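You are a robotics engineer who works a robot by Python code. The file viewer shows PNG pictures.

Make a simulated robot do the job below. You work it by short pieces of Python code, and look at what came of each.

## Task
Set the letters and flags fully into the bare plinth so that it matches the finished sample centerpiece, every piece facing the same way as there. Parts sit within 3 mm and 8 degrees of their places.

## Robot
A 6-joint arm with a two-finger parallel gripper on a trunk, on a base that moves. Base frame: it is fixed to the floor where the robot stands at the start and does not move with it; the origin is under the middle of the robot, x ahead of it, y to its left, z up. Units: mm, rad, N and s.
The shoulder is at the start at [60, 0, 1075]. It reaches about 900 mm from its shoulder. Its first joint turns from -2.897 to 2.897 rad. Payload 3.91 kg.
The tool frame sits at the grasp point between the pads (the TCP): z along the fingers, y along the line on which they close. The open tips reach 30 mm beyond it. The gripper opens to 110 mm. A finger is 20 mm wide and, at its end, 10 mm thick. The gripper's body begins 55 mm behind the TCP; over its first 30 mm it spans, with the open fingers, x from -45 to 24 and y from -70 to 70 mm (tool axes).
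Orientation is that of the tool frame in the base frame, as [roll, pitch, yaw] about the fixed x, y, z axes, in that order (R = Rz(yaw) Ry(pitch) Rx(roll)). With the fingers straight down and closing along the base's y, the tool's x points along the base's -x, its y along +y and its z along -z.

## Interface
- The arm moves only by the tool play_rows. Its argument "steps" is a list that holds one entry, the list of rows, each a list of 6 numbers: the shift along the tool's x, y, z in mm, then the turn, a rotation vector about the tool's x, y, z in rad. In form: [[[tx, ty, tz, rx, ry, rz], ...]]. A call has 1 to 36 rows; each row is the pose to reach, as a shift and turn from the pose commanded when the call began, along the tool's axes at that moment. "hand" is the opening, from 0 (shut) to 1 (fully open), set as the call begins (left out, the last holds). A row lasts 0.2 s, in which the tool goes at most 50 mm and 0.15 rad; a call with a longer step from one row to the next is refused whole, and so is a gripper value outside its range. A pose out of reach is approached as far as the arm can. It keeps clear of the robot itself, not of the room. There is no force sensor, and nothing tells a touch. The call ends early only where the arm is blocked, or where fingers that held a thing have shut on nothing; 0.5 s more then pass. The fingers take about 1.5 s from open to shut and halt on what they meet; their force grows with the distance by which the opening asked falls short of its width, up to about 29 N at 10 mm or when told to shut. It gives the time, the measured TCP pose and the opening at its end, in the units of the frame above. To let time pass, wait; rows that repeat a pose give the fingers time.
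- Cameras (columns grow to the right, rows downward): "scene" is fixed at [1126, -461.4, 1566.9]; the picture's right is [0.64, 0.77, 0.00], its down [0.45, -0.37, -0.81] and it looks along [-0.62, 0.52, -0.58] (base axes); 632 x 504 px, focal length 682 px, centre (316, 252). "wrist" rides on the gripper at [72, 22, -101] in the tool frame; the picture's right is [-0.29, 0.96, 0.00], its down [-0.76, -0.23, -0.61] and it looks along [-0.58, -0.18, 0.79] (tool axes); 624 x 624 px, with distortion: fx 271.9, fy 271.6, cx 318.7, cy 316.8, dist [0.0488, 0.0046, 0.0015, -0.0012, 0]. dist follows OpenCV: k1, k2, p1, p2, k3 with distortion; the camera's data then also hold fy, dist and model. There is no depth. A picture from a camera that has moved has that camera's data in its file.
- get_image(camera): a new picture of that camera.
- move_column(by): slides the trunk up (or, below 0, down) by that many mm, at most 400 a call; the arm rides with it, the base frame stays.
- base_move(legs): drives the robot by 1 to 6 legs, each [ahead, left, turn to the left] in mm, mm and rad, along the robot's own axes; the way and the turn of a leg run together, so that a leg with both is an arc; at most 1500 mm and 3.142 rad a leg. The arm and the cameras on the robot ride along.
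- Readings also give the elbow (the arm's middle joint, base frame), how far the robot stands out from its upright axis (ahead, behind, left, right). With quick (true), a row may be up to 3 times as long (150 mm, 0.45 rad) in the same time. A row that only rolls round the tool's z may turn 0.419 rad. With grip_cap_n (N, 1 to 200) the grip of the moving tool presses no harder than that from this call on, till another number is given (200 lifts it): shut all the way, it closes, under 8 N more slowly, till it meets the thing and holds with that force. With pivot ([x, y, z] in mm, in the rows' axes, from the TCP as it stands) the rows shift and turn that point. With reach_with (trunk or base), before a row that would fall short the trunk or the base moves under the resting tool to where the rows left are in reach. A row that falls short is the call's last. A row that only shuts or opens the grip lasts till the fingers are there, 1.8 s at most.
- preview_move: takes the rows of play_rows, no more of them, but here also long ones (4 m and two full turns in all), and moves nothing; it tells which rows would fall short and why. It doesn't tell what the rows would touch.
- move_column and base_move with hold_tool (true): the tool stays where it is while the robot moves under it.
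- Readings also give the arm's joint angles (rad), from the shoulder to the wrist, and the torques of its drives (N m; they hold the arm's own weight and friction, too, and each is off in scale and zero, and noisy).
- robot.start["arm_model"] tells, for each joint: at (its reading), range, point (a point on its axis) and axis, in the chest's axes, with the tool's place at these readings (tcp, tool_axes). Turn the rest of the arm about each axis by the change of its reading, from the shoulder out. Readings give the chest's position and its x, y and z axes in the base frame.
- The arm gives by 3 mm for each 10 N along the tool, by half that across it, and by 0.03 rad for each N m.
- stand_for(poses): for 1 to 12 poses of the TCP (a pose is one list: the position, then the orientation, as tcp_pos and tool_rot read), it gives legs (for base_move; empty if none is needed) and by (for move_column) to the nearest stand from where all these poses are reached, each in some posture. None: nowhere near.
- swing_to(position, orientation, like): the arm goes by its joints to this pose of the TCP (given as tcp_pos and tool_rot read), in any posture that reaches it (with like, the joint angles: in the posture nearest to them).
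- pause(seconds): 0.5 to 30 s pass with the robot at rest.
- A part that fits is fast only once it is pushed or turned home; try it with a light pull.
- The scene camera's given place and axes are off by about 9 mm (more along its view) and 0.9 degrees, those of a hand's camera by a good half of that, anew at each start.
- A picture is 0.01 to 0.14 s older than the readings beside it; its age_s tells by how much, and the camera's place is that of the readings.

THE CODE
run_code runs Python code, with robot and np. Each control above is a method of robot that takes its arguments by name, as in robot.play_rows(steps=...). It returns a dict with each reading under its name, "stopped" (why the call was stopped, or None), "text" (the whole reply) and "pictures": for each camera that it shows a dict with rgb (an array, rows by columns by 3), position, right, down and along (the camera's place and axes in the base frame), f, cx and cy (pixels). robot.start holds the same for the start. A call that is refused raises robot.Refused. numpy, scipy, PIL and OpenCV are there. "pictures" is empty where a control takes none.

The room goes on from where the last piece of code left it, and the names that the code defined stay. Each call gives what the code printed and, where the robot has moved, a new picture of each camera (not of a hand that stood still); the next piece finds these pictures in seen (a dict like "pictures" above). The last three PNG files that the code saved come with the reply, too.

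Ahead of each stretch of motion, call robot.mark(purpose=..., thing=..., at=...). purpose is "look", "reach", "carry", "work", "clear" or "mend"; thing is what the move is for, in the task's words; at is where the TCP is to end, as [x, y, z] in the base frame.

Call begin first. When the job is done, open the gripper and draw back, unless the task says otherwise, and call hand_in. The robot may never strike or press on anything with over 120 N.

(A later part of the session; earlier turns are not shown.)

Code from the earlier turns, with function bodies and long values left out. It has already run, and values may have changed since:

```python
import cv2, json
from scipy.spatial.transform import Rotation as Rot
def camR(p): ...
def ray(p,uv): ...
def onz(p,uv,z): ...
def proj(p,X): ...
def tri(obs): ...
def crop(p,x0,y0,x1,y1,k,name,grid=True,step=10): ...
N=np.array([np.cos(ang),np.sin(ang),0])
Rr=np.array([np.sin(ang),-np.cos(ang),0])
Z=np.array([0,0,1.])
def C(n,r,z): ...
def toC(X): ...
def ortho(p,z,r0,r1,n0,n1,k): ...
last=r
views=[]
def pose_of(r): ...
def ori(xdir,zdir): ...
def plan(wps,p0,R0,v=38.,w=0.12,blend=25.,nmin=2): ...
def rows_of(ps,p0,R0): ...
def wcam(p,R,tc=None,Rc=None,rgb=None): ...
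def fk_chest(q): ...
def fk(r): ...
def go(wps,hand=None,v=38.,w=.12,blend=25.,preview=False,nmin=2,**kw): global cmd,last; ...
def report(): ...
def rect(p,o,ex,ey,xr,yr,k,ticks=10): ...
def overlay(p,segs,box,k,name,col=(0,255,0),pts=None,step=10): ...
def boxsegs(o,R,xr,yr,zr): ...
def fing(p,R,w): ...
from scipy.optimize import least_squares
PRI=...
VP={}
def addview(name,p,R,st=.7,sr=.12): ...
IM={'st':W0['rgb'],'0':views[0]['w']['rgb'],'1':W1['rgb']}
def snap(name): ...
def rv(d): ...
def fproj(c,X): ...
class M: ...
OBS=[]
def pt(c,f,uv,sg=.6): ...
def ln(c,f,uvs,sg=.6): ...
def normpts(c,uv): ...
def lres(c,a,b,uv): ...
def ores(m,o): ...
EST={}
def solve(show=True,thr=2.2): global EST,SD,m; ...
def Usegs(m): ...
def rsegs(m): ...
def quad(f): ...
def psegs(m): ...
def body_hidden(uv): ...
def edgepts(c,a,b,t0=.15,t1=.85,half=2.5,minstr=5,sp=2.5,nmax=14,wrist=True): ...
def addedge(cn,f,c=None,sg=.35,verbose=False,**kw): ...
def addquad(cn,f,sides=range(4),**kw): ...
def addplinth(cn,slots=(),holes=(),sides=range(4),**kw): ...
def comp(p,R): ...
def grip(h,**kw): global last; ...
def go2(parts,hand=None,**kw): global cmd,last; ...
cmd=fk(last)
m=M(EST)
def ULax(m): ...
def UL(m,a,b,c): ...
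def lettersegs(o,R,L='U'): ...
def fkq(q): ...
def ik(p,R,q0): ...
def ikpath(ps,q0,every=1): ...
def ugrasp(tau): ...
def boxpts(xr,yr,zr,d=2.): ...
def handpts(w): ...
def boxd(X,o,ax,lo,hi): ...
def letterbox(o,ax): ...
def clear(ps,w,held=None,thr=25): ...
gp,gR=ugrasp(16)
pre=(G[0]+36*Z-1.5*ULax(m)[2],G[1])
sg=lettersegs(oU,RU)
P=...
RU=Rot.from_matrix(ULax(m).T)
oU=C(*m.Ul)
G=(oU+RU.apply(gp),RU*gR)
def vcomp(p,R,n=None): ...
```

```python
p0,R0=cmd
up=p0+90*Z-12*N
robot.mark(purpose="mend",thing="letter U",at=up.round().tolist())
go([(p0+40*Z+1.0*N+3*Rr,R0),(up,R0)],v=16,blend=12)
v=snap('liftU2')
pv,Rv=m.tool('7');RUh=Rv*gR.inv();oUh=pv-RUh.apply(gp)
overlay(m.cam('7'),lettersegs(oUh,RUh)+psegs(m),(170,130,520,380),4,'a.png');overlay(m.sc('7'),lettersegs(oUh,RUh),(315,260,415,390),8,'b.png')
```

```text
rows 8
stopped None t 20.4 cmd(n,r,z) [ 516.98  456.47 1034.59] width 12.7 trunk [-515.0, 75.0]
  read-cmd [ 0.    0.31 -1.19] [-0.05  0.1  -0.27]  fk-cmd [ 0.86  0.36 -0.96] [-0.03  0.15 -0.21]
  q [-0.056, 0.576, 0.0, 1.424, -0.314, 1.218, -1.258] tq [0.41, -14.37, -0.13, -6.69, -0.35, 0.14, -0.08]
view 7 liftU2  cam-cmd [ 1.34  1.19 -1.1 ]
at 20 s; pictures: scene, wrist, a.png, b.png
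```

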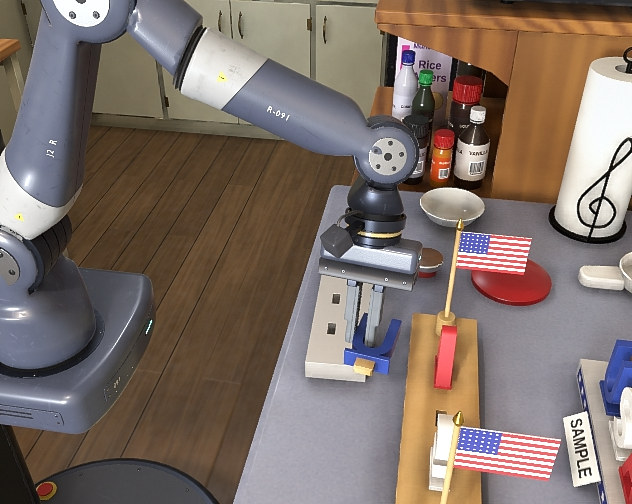

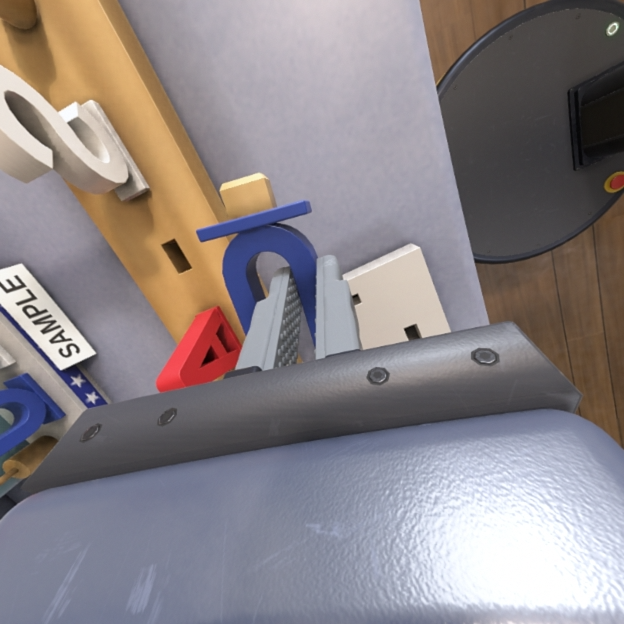

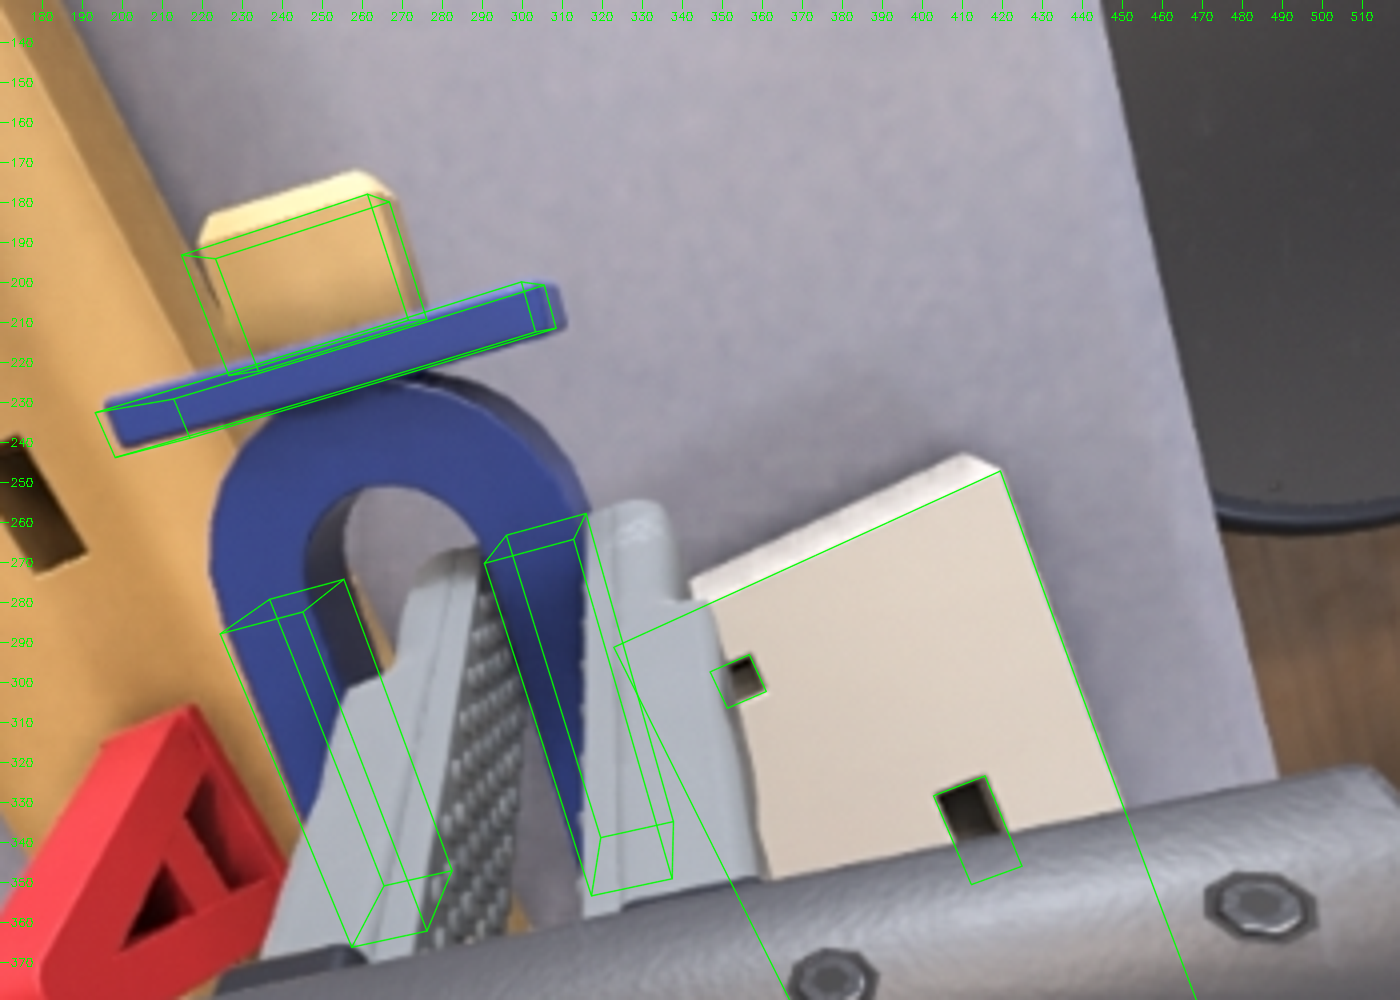

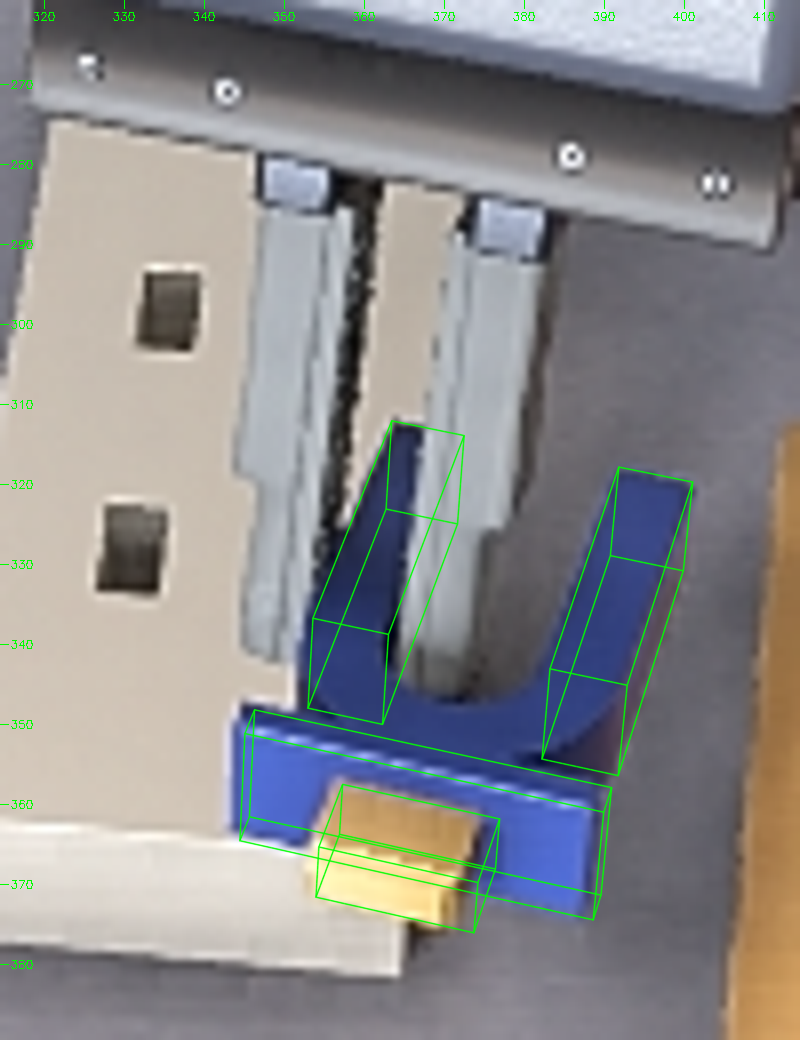

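```python
addview('6',*fk(views[6]['r']),.9,.15);addview('7',*fk(views[7]['r']),.9,.15)
PRI['Ht']=([0,0,0],1.5);PRI['Hr']=([0,0,0],1.5)
m=M({k:EST.get(k,np.array(PRI[k][0],float)) for k in PRI})
def UHt(m,x): return gR.inv().apply(m.Ht+rv(m.Hr).apply(x)-gp)   # in tool frame
def UHw(m,n,x): return m.tl(n,UHt(m,x))
for n in '67':
    addedge(n,lambda m:(m.pc(1,-1,1),m.pc(1,1,1)),t0=.1,t1=.6);addedge(n,lambda m:(m.pc(1,-1),m.pc(-1,-1)),t0=.02,t1=.25)
    addquad(n,lambda m,i,j:m.rk(i*m.kslot[0]/2,j*m.kslot[1]/2),t0=.3,t1=.7);addquad(n,lambda m,i,j:m.ho(1,i,j),(0,1),t0=.3,t1=.6)
addquad('7',lambda m,i,j:m.sl(1,i,j),(0,1,2),t0=.3,t1=.7)
def ftp(m,i,j,k): return [i*m.foot[0]/2,j*m.foot[1]/2,k*m.foot[2]]
def tbp(m,i,j,k):
    t=m.tab;c=t[3]*(k==2);return [i*(t[0]/2-c),j*(t[1]/2-c),[0,-t[2]+t[3],-t[2]][k]]
nH=len(OBS)
for f,a,uv in [(ftp,(1,-1,0),(195.3,229.3)),(ftp,(1,-1,1),(200.3,241.7)),(ftp,(-1,1,0),(308.7,200.3)),(ftp,(-1,1,1),(311.5,211.3)),(ftp,(-1,-1,0),(302,199.2)),(tbp,(1,-1,1),(218.7,190.3)),(tbp,(1,-1,2),(221.7,183)),(tbp,(-1,-1,2),(258.3,171.5)),(tbp,(-1,-1,1),(263,177.3))]:
    pt('T',lambda m,f=f,a=a:UHt(m,f(m,*a)),uv,.7)
for f,a,uv in [(ftp,(-1,-1,1),(343.9,347.3)),(ftp,(-1,1,0),(343.3,363.3)),(ftp,(1,1,0),(387.3,373.3)),(ftp,(1,-1,0),(388.3,360))]:
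    pt('S',lambda m,f=f,a=a:UHw(m,'7',f(m,*a)),uv,.7)
for f,a,uv in [(ftp,(-1,-1,1),(350.7,400.3)),(ftp,(-1,1,0),(349.5,415)),(ftp,(1,1,0),(391.8,424.7))]:
    pt('S',lambda m,f=f,a=a:UHw(m,'6',f(m,*a)),uv,.7)
for i,w,uv in [(1,1,(391.7,317.9)),(1,0,(401.2,319.7)),(-1,0,(363.3,312))]: pt('S',lambda m,i=i,w=w:UHw(m,'7',[i*m.Uw[w]/2,-m.Lt[0]/2,m.Lh[0]]),uv)
addedge('T',lambda m:(UHt(m,[m.Uw[0]/2,-m.Lt[0]/2,31]),UHt(m,[m.Uw[0]/2,-m.Lt[0]/2,55])),c=dict(m.cam('T'),rgb=IM['7']))
addedge('T',lambda m:(UHt(m,[-m.Uw[1]/2,-m.Lt[0]/2,31]),UHt(m,[-m.Uw[1]/2,-m.Lt[0]/2,52])),c=dict(m.cam('T'),rgb=IM['7']))
solve(['Ht','Hr','tab','foot','wt','wr','P','Pyaw'])
def held_pose(o,RL):
    Rt=gR.inv()*rv(m.Hr);R=RL*Rt.inv();return o-R.apply(UHt(m,[0,0,0])),R
pa=m.ax(m.Pyaw[0]);RPl=Rot.from_matrix(pa.T)
HOV=held_pose(m.sl(-1)+48*Z,RPl)
q0=np.array(last['joint angles']);q1,e=ik(*HOV,[-.78,.45,0,2.24,.85,-.9,-.4]);print(q1,e,toC(HOV[0]))
ps=[fkq(q0+(q1-q0)*t) for t in np.linspace(0,1,21)]
for p,R in ps[::2]: print(toC(p),toC(p+R.apply(UHt(m,[0,0,-16]))))
heldU=UHt(m,np.vstack([boxpts((-26,26),(-11,11),(0,78),4),boxpts((-11,11),(-5,5),(-16,0),4)]))
clear(ps,13,heldU,40)
```

```text
cost 87.8 n 909
wt [-3.36  3.35  0.18] +- [0.27 0.27 0.53]
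wr [-0.12  0.09 -0.5 ] +- [0.08 0.09 0.12]
P [478.11 308.55 937.87] +- [0.52 0.67 0.69]
Pyaw [2.79] +- [0.13]
foot [53.   21.01  5.49] +- [0.27 0.37 0.25]
tab [22.85 10.05 16.1   2.46] +- [0.37 0.95 0.21 0.19]
Ht [-1.32 -0.21 -0.48] +- [0.28 0.65 0.25]
Hr [-0.17  1.23  1.03] +- [0.47 0.22 0.53]
  big 11 p S [382.3 301.8] [-3.25 -1.12]
  big 184 p 5 [309. 203.] [0.41 1.36]
[-0.82  0.52  0.    2.21  0.94 -1.02 -0.37] 3.552713678800501e-15 [ 436.97  226.69 1031.28]
[ 517.84  456.83 1033.62] [ 525.7   520.82 1009.54]
[ 529.09  393.07 1008.02] [540.16 452.93 975.89]
[533.4  332.01 991.52] [546.33 386.7  951.79]
[532.08 277.84 983.04] [545.87 326.58 936.45]
[526.58 233.77 980.87] [540.6  276.08 928.43]
[518.05 201.87 983.15] [532.15 237.64 926.07]
[507.12 183.12 988.35] [521.63 212.68 927.91]
[493.91 177.49 995.53] [509.6  201.65 933.02]
[ 478.14  184.1  1004.58] [496.07 204.11 941.21]
[ 459.32  201.29 1016.12] [480.72 218.8  953.09]
[ 436.97  226.69 1031.28] [463.03 243.61 969.87]
{('body', 'f0'): (21.3, 3), ('held', 'A'): (36.3, 2), ('fing', 'plinth'): (12.6, 8), ('held', 'plinth'): (-6.5, 14), ('held', 'rack'): (5.2, 6), ('held', 'f0'): (31.6, 3), ('fing', 'rack'): (33.2, 5), ('held', 'table'): (10.3, 10), ('fing', 'table'): (36.0, 8)}
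at 20 s; pictures: none, as the robot has not moved
```

```python
def wristpath(q0,q1,posf,ts):
    out=[];q=q0.copy()
    for t in ts:
        q=q.copy();q[4:]=q0[4:]+(q1[4:]-q0[4:])*t
        def f(x): qq=q.copy();qq[[0,1,3]]=x;return fkq(qq)[0]-posf(t)
        q[[0,1,3]]=least_squares(f,q[[0,1,3]],method='lm').x;out.append(q)
    return out
pS=fkq(q0)[0]
posf=lambda t:pS+(HOV[0]-pS)*t+4*t*(1-t)*(28*Z-10*N)
n=22;k=np.arange(n)+.5;sp=np.minimum(1,np.minimum(k,n-k)/2.5);ts=np.cumsum(sp)/sp.sum()
qs=wristpath(q0,q1,posf,ts);ps=[fkq(q) for q in qs];prev=cmd
for q,(p,R) in zip(qs,ps):
    print(toC(p).round(),q,round((prev[1].inv()*R).magnitude(),3));prev=(p,R)
clear(ps,13,heldU,50)
rows=rows_of(ps,*cmd);print(robot.preview_move(steps=[rows])['text'])
```

```text
[ 517.  454. 1035.] [-0.06  0.56  0.    1.44 -0.3   1.2  -1.25] 0.031
[ 513.  447. 1038.] [-0.05  0.52  0.    1.49 -0.26  1.13 -1.22] 0.085
[ 507.  436. 1043.] [-0.05  0.45  0.    1.57 -0.2   1.01 -1.18] 0.14
[ 501.  424. 1047.] [-0.05  0.39  0.    1.65 -0.14  0.9  -1.13] 0.138
[ 496.  412. 1051.] [-0.05  0.33  0.    1.72 -0.07  0.78 -1.09] 0.136
[ 491.  400. 1054.] [-0.05  0.28  0.    1.8  -0.01  0.67 -1.04] 0.133
[ 486.  389. 1056.] [-0.07  0.24  0.    1.87  0.06  0.56 -1.  ] 0.129
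[ 481.  377. 1058.] [-0.08  0.21  0.    1.93  0.12  0.44 -0.95] 0.125
[ 476.  365. 1060.] [-0.11  0.18  0.    1.99  0.18  0.33 -0.9 ] 0.119
[ 472.  354. 1060.] [-0.14  0.16  0.    2.05  0.25  0.21 -0.86] 0.114
[ 467.  342. 1060.] [-0.18  0.16  0.    2.1   0.31  0.1  -0.81] 0.108
[ 463.  330. 1060.] [-0.23  0.16  0.    2.14  0.38 -0.02 -0.77] 0.101
[ 460.  318. 1059.] [-0.28  0.16  0.    2.18  0.44 -0.13 -0.72] 0.094
[ 456.  307. 1057.] [-0.34  0.18  0.    2.21  0.5  -0.24 -0.68] 0.088
[ 453.  295. 1055.] [-0.41  0.21  0.    2.23  0.57 -0.36 -0.63] 0.082
[ 449.  283. 1053.] [-0.48  0.24  0.    2.25  0.63 -0.47 -0.59] 0.076
[ 446.  271. 1049.] [-0.55  0.28  0.    2.25  0.7  -0.59 -0.54] 0.071
[ 444.  260. 1045.] [-0.62  0.33  0.    2.25  0.76 -0.7  -0.5 ] 0.068
[ 441.  248. 1041.] [-0.7   0.39  0.    2.24  0.82 -0.82 -0.45] 0.067
[ 439.  236. 1036.] [-0.77  0.46  0.    2.23  0.89 -0.93 -0.41] 0.068
[ 437.  229. 1032.] [-0.81  0.5   0.    2.21  0.93 -1.   -0.38] 0.042
[ 437.  227. 1031.] [-0.82  0.52  0.    2.21  0.94 -1.02 -0.37] 0.014
{('held', 'A'): (46.1, 0), ('held', 'plinth'): (32.1, 21)}
every row is in reach
at 20 s; pictures: scene, wrist
```

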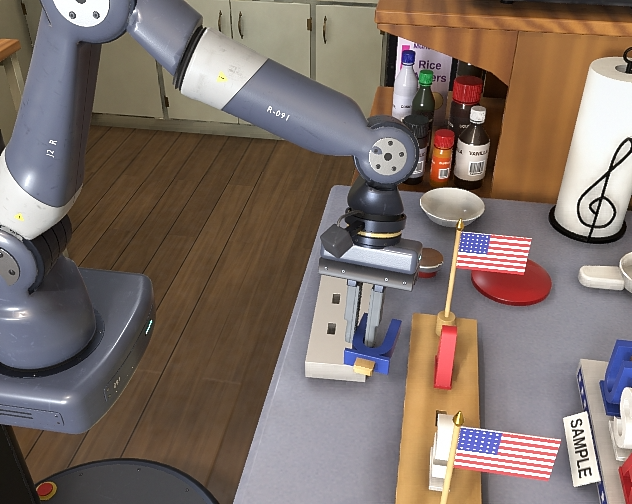

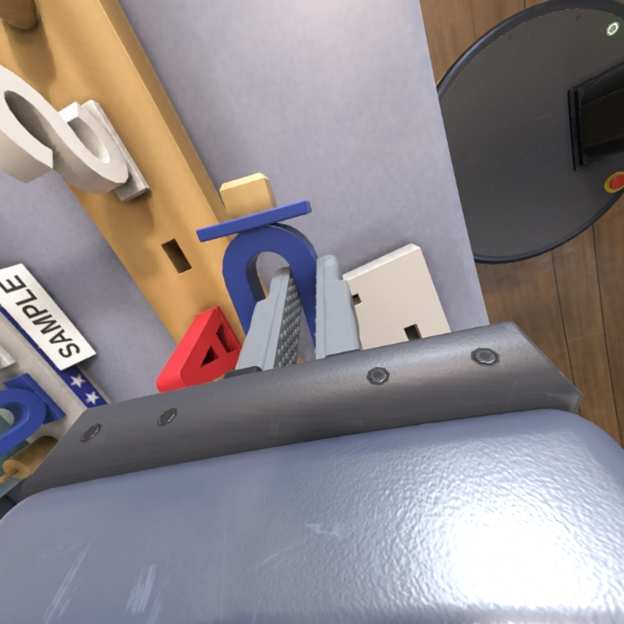

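```python
robot.mark(purpose="carry",thing="letter U",at=held_pose(m.sl(-1),RPl)[0].round().tolist())
last=robot.play_rows(steps=[rows]);cmd=ps[-1];report()
v=snap('hoverU2')
def heldsegs(n): 
    p,R=m.tool(n);return lettersegs(UHw(m,n,[0,0,0]),R*gR.inv()*rv(m.Hr))
overlay(m.cam('8'),heldsegs('8')+psegs(m),(20,40,420,380),3,'a.png',step=20);overlay(m.sc('8'),heldsegs('8')+psegs(m),(290,170,390,300),8,'b.png')
```

```text
stopped None t 25.1 cmd(n,r,z) [ 436.97  226.69 1031.28] width 12.7 trunk [-515.0, 75.0]
  read-cmd [ 0.63  0.53 -1.58] [ 0.09  0.11 -0.08]  fk-cmd [0.41 0.38 0.14] [0.28 0.19 0.01]
  q [-0.817, 0.518, 0.0, 2.208, 0.932, -1.025, -0.361] tq [-0.07, -10.61, 0.2, -3.83, -0.42, -1.03, -0.05]
view 8 hoverU2  cam-cmd [-0.76  0.27 -0.76]
at 25 s; pictures: scene, wrist, a.png, b.png
```

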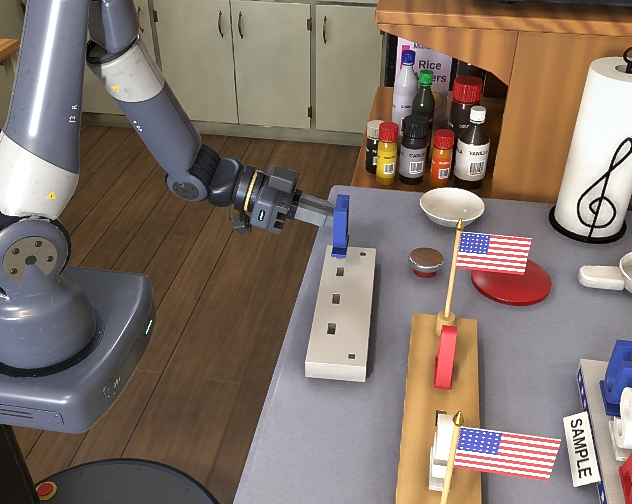

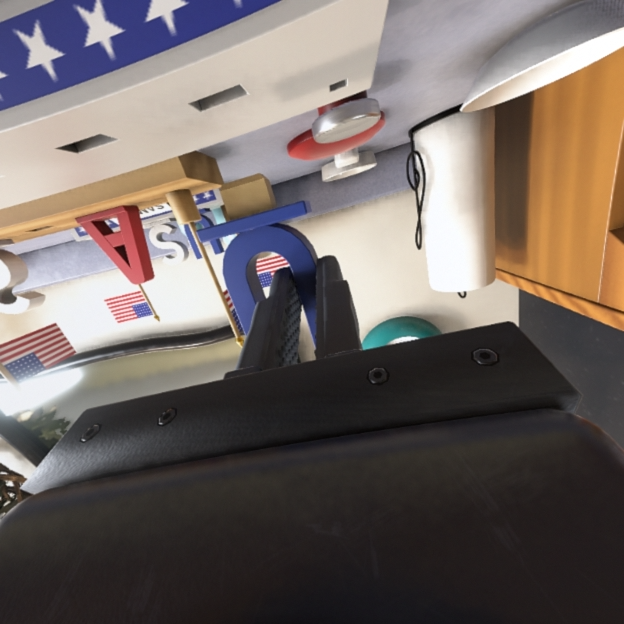

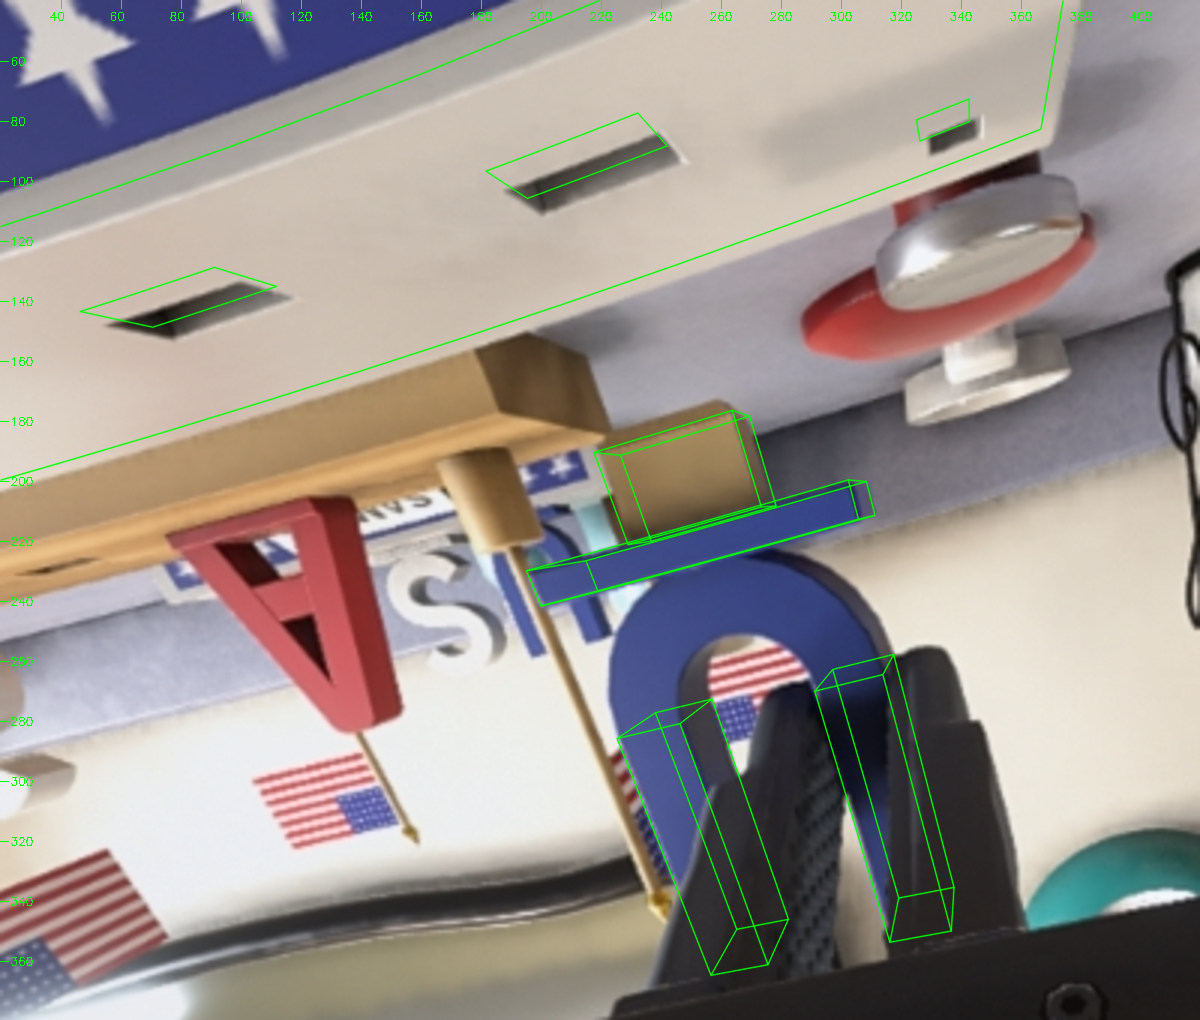

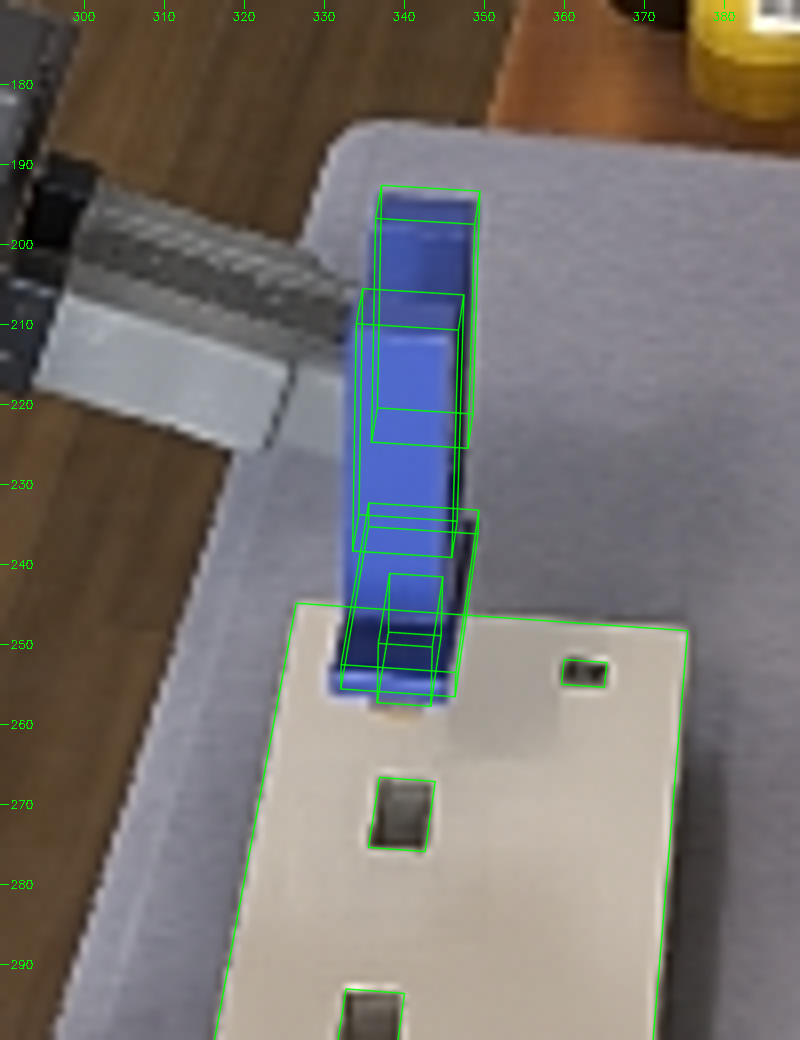

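```python
addview('8',*fk(views[8]['r']),2.,.35)
for f,uv in [(lambda m:m.sl(-1,1,-1),(187.7,102.7)),(lambda m:m.sl(-1,1,1),(200.3,110.8)),(lambda m:m.sl(-1,-1,-1),(239.8,83.2)),(lambda m:m.sl(-1,-1,1),(247.7,93.3)),
   (lambda m:m.sl(0,1,-1),(54.3,147.8)),(lambda m:m.sl(0,1,1),(77.3,152.5)),(lambda m:m.sl(0,-1,1),(117.7,139)),(lambda m:m.ho(-1,1,1),(329.7,91.3)),(lambda m:m.pc(-1,1),(370,87.3)),
   (lambda m:m.kc(-1,-1),(184,175.5)),(lambda m:m.kc(-1,1),(223,184.5)),(lambda m:m.ft('A',1,-1,0),(74.8,218)),(lambda m:m.rk(-m.Kp[1]+m.dF0[0],m.dF0[1],m.Fh[0]),(242.7,348))]:
    pt('8',f,uv,1.)
for i,w,j,uv in [(-1,0,-1,(336.4,193.8)),(-1,0,1,(349,194.3)),(1,0,-1,(332.8,211)),(1,0,1,(345.7,211.4))]: pt('S',lambda m,i=i,w=w,j=j:UHw(m,'8',[i*m.Uw[w]/2,j*m.Lt[0]/2,m.Lh[0]]),uv,.5)
for a,uv in [((1,-1,0),(330.7,256.2)),((1,1,0),(345.4,257.4))]: pt('S',lambda m,a=a:UHw(m,'8',ftp(m,*a)),uv,.5)
solve(False)
P=addplinth('8',(-1,0),(-1,))
solve(['Ht','Hr','tab','foot','wt','wr','P','Pyaw','slot'])
for n in '012345678': print(n,toC(m.d['vt'+n]),toC(m.d['vr'+n]))
pa=m.ax(m.Pyaw[0]);RPl=Rot.from_matrix(pa.T)
print('tab tip rel slot',pa@(UHw(m,'8',[0,0,-16])-m.sl(-1)),np.degrees((RPl.inv()*m.tool('8')[1]*gR.inv()*rv(m.Hr)).as_rotvec()))
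overlay(m.cam('8'),heldsegs('8')+psegs(m)+rsegs(m),(20,40,420,380),3,'a.png',step=20,pts=P);overlay(m.sc('8'),heldsegs('8')+psegs(m),(310,180,370,290),10,'b.png')
```

```text
cost 97.3 n 947
  big 11 p S [382.3 301.8] [-3.09 -1.27]
  big 184 p 5 [309. 203.] [0.36 1.39]
cost 112.7 n 1035
wt [-3.32  3.25  0.03] +- [0.26 0.26 0.52]
wr [-0.15  0.1  -0.52] +- [0.08 0.09 0.11]
P [478.02 308.24 937.98] +- [0.48 0.59 0.64]
Pyaw [2.8] +- [0.12]
slot [ 65.67 -11.88  22.76  10.7 ] +- [0.21 0.09 0.13 0.1 ]
foot [52.88 21.07  5.43] +- [0.26 0.34 0.25]
tab [22.8  10.11 16.1   2.46] +- [0.37 0.95 0.21 0.19]
Ht [-1.38 -0.55 -0.4 ] +- [0.26 0.59 0.24]
Hr [-0.19  1.18  0.86] +- [0.34 0.21 0.43]
  big 11 p S [382.3 301.8] [-3.14 -1.25]
  big 184 p 5 [309. 203.] [0.33 1.44]
0 [ 0.43 -0.36 -0.27] [ 0.03 -0.02  0.04]
1 [-0.37  0.29 -0.53] [ 0.1  -0.19 -0.02]
2 [ 0.05  0.41 -0.06] [-0.05 -0.02  0.04]
3 [-0.12  0.05  0.11] [ 0.04 -0.02  0.03]
4 [0.23 0.53 0.3 ] [ 0.14 -0.05 -0.1 ]
5 [-0.   -1.29  0.36] [0.03 0.05 0.03]
6 [-0.24 -0.11  0.43] [ 0.03 -0.03 -0.  ]
7 [-0.08 -0.16  0.45] [-0.02  0.18 -0.02]
8 [-0.95  0.62 -1.82] [-0.18 -0.06 -0.07]
tab tip rel slot [ 1.22 -0.75 30.31] [ 0.12  0.04 -0.24]
at 25 s; pictures: a.png, b.png
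```

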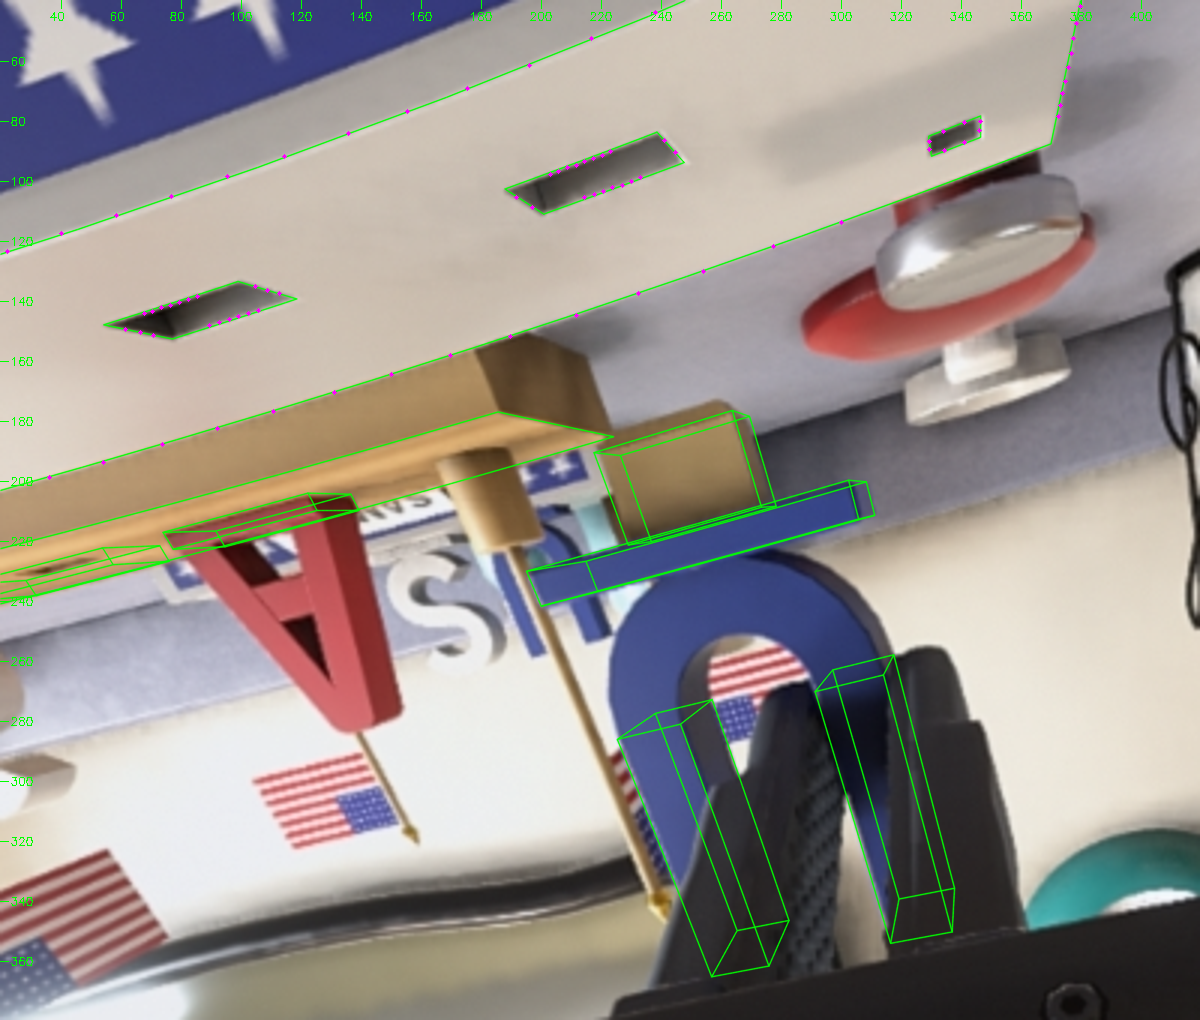

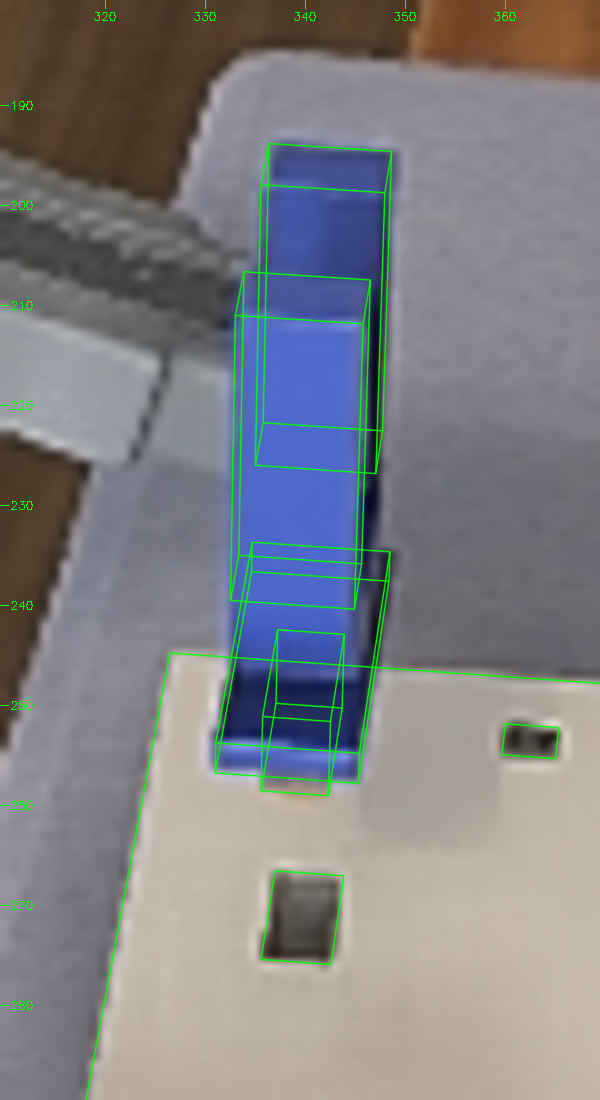

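```python
go([vcomp(*held_pose(m.sl(-1)+19*Z,RPl))],v=12)
v=snap('mouthU')
def localize(n,segs,prev=None,mask=None,st=1.2,sr=.25,halves=(5,3,2)):
    global m
    addview(n,*fk(views[int(n)]['r']),2.,.35)
    x0=np.r_[EST['vt'+prev],EST['vr'+prev]] if prev else np.zeros(6);x=x0.copy();p,R=VP[n]
    cam=lambda x:m.wc(p+x[:3],rv(x[3:])*R,IM[n])
    for half in halves:
        c=cam(x)
        if mask is not None: c['mask']=mask
        E=[]
        for a,b in segs:
            sh=np.linalg.norm(a-b)<30;e=edgepts(c,a,b,t0=.3 if sh else .04,t1=.7 if sh else .96,half=half,nmax=20)
            if len(e): E.append((a,b,e))
        def res(x):
            c=cam(x);return np.concatenate([(x-x0)/np.r_[[st]*3,[sr]*3]]+[lres(c,a,b,e)/.6 for a,b,e in E])
        r=least_squares(res,x,loss='cauchy' if half<4 else 'soft_l1',f_scale=1.5);x=r.x
    EST['vt'+n]=x[:3];EST['vr'+n]=x[3:];m=M(EST)
    print('loc',n,toC(x[:3]),toC(x[3:]),'n',len(r.fun),'med res px',round(np.median(np.abs(r.fun[6:]))*.6,2),'vis-cmd',toC(m.tool(n)[0]-views[int(n)]['cmd'][0]))
    return [q for a,b,e in E for q in e]
def polymask(*polys):
    k=np.zeros((624,624),np.uint8)
    for p in polys: cv2.fillPoly(k,[np.array(p,np.int32)],1)
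    return k>0
mU=polymask([(215,182),(262,166),(272,176),(280,202),(312,195),(320,250),(345,250),(365,355),(230,385),(218,250),(197,247),(190,226),(222,215)])
P=localize('9',psegs(m),'8',mU)
def urel(n): print('tab tip rel slot',pa@(UHw(m,n,[0,0,-16])-m.sl(-1)),np.degrees((RPl.inv()*m.tool(n)[1]*gR.inv()*rv(m.Hr)).as_rotvec()))
urel('9')
overlay(m.cam('9'),heldsegs('9')+psegs(m),(60,100,400,280),4,'a.png',pts=P);overlay(m.sc('9'),heldsegs('9')+psegs(m),(310,195,370,290),10,'b.png')
```

```text
rows 4
stopped None t 26.9 cmd(n,r,z) [ 437.71  225.49 1004.01] width 12.7 trunk [-515.0, 75.0]
  read-cmd [-0.1   0.17 -0.81] [ 0.1   0.17 -0.37]  fk-cmd [ 1.31  0.46 -0.19] [ 0.21  0.15 -0.2 ]
  q [-0.815, 0.623, 0.0, 2.201, 0.887, -1.082, -0.274] tq [0.41, -11.92, -0.19, -2.9, -0.29, -1.01, -0.02]
view 9 mouthU  cam-cmd [ 1.35 -0.7   0.08]
loc 9 [-0.31  0.49 -0.71] [-0.13 -0.21  0.22] n 117 med res px 0.22 vis-cmd [ 1.    0.95 -0.9 ]
tab tip rel slot [0.   1.36 3.7 ] [-0.19 -0.01  0.07]
at 27 s; pictures: scene, wrist, a.png, b.png
```

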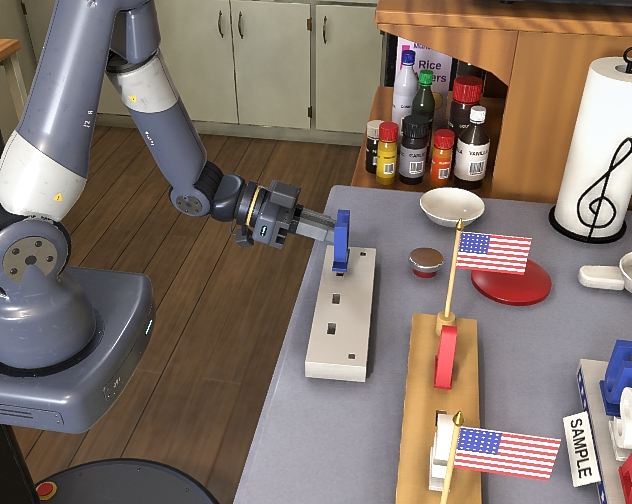

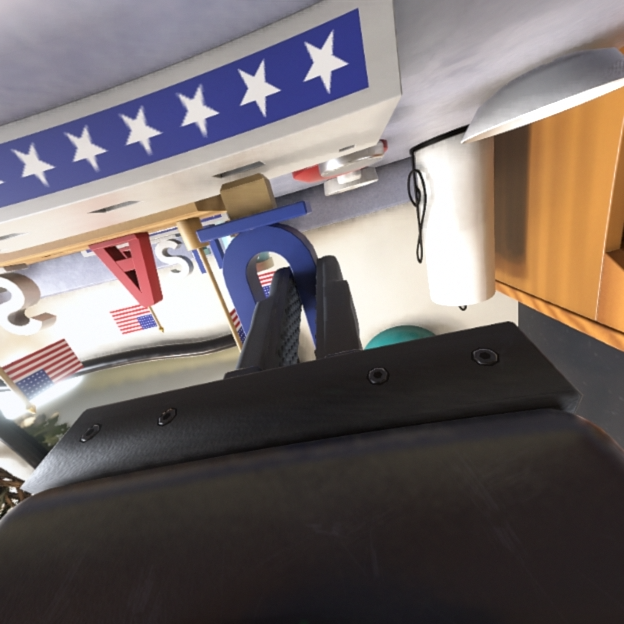

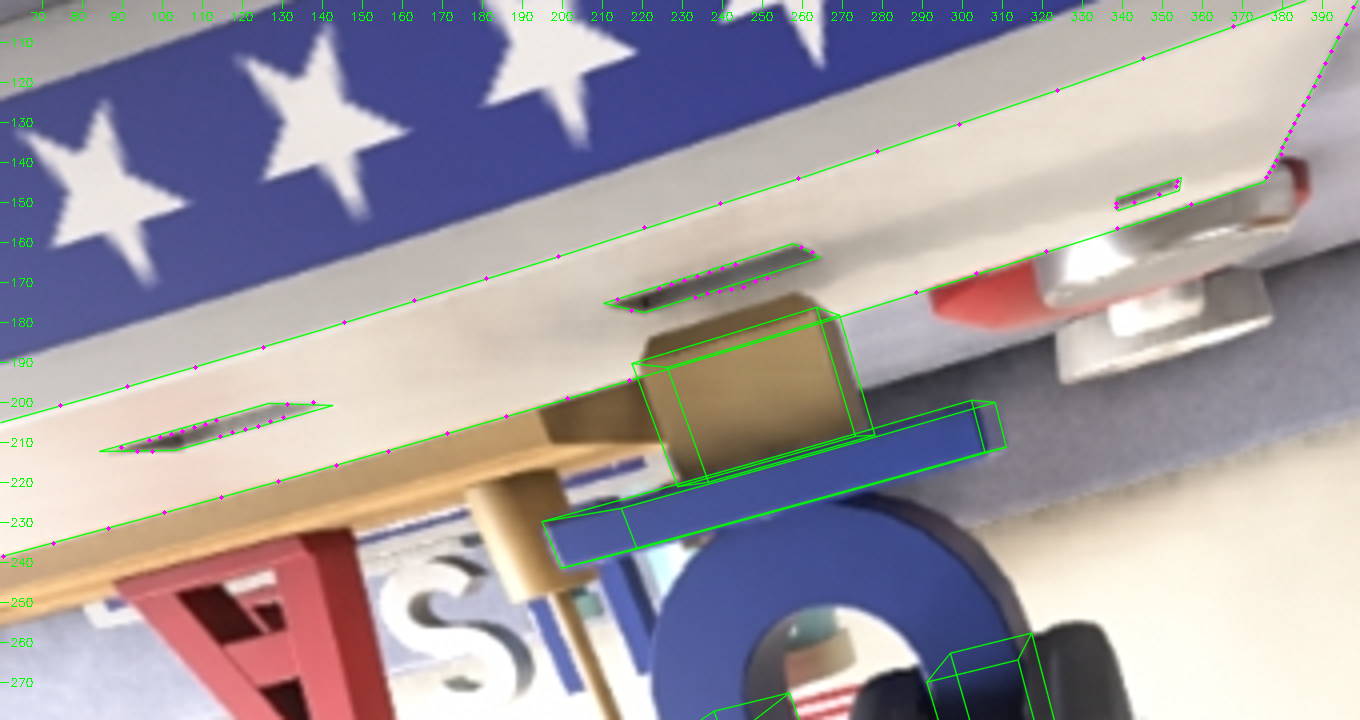

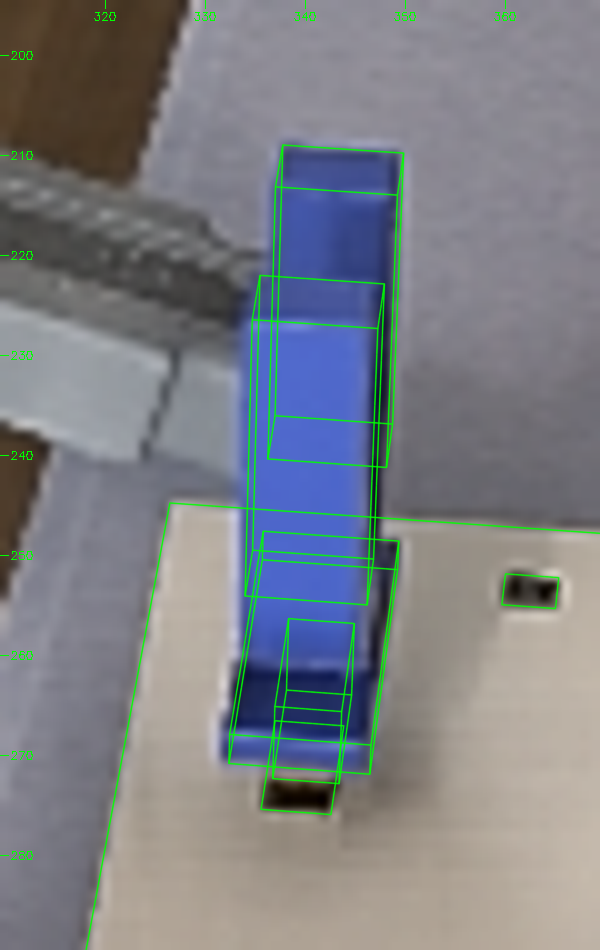

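```python
T=vcomp(*held_pose(m.sl(-1)+0.8*pa[1]-1.2*Z,rv([0,0,.6])*RPl))
robot.mark(purpose="work",thing="letter U",at=T[0].round().tolist())
go([(T[0]+17.5*Z,T[1]),T],v=4,blend=1.5)
v=snap('inU')
P=localize('10',psegs(m)+[(m.pc(-1,-1,1),m.pc(1,-1,1)),(m.pc(-1,-1,1),m.pc(-1,-1,0))],'9',mU);urel('10')
overlay(m.cam('10'),heldsegs('10'),(150,170,400,320),5,'a.png');crop(IM['10'],150,170,400,320,5,'c.png');overlay(m.sc('10'),lettersegs(m.sl(-1),RPl)+psegs(m),(310,205,380,300),10,'b.png')
```

```text
rows 8
stopped None t 28.6 cmd(n,r,z) [436.8  225.78 983.03] width 12.7 trunk [-515.0, 75.0]
  read-cmd [ 1.8  -0.2   0.97] [ 0.03  0.05 -0.44]  fk-cmd [1.11 1.12 1.  ] [ 0.11  0.14 -0.27]
  q [-0.812, 0.7, 0.0, 2.203, 0.845, -1.134, -0.206] tq [-0.14, -10.46, 0.02, -1.43, -0.08, -0.4, 0.02]
view 10 inU  cam-cmd [1.05 0.18 0.93]
loc 10 [-2.62  1.81 -0.75] [ 0.41 -0.76  1.31] n 119 med res px 0.37 vis-cmd [-1.51  2.93  0.25]
tab tip rel slot [  0.92  -2.07 -16.42] [-0.53  0.47  1.63]
at 29 s; pictures: scene, wrist, a.png, c.png, b.png
```

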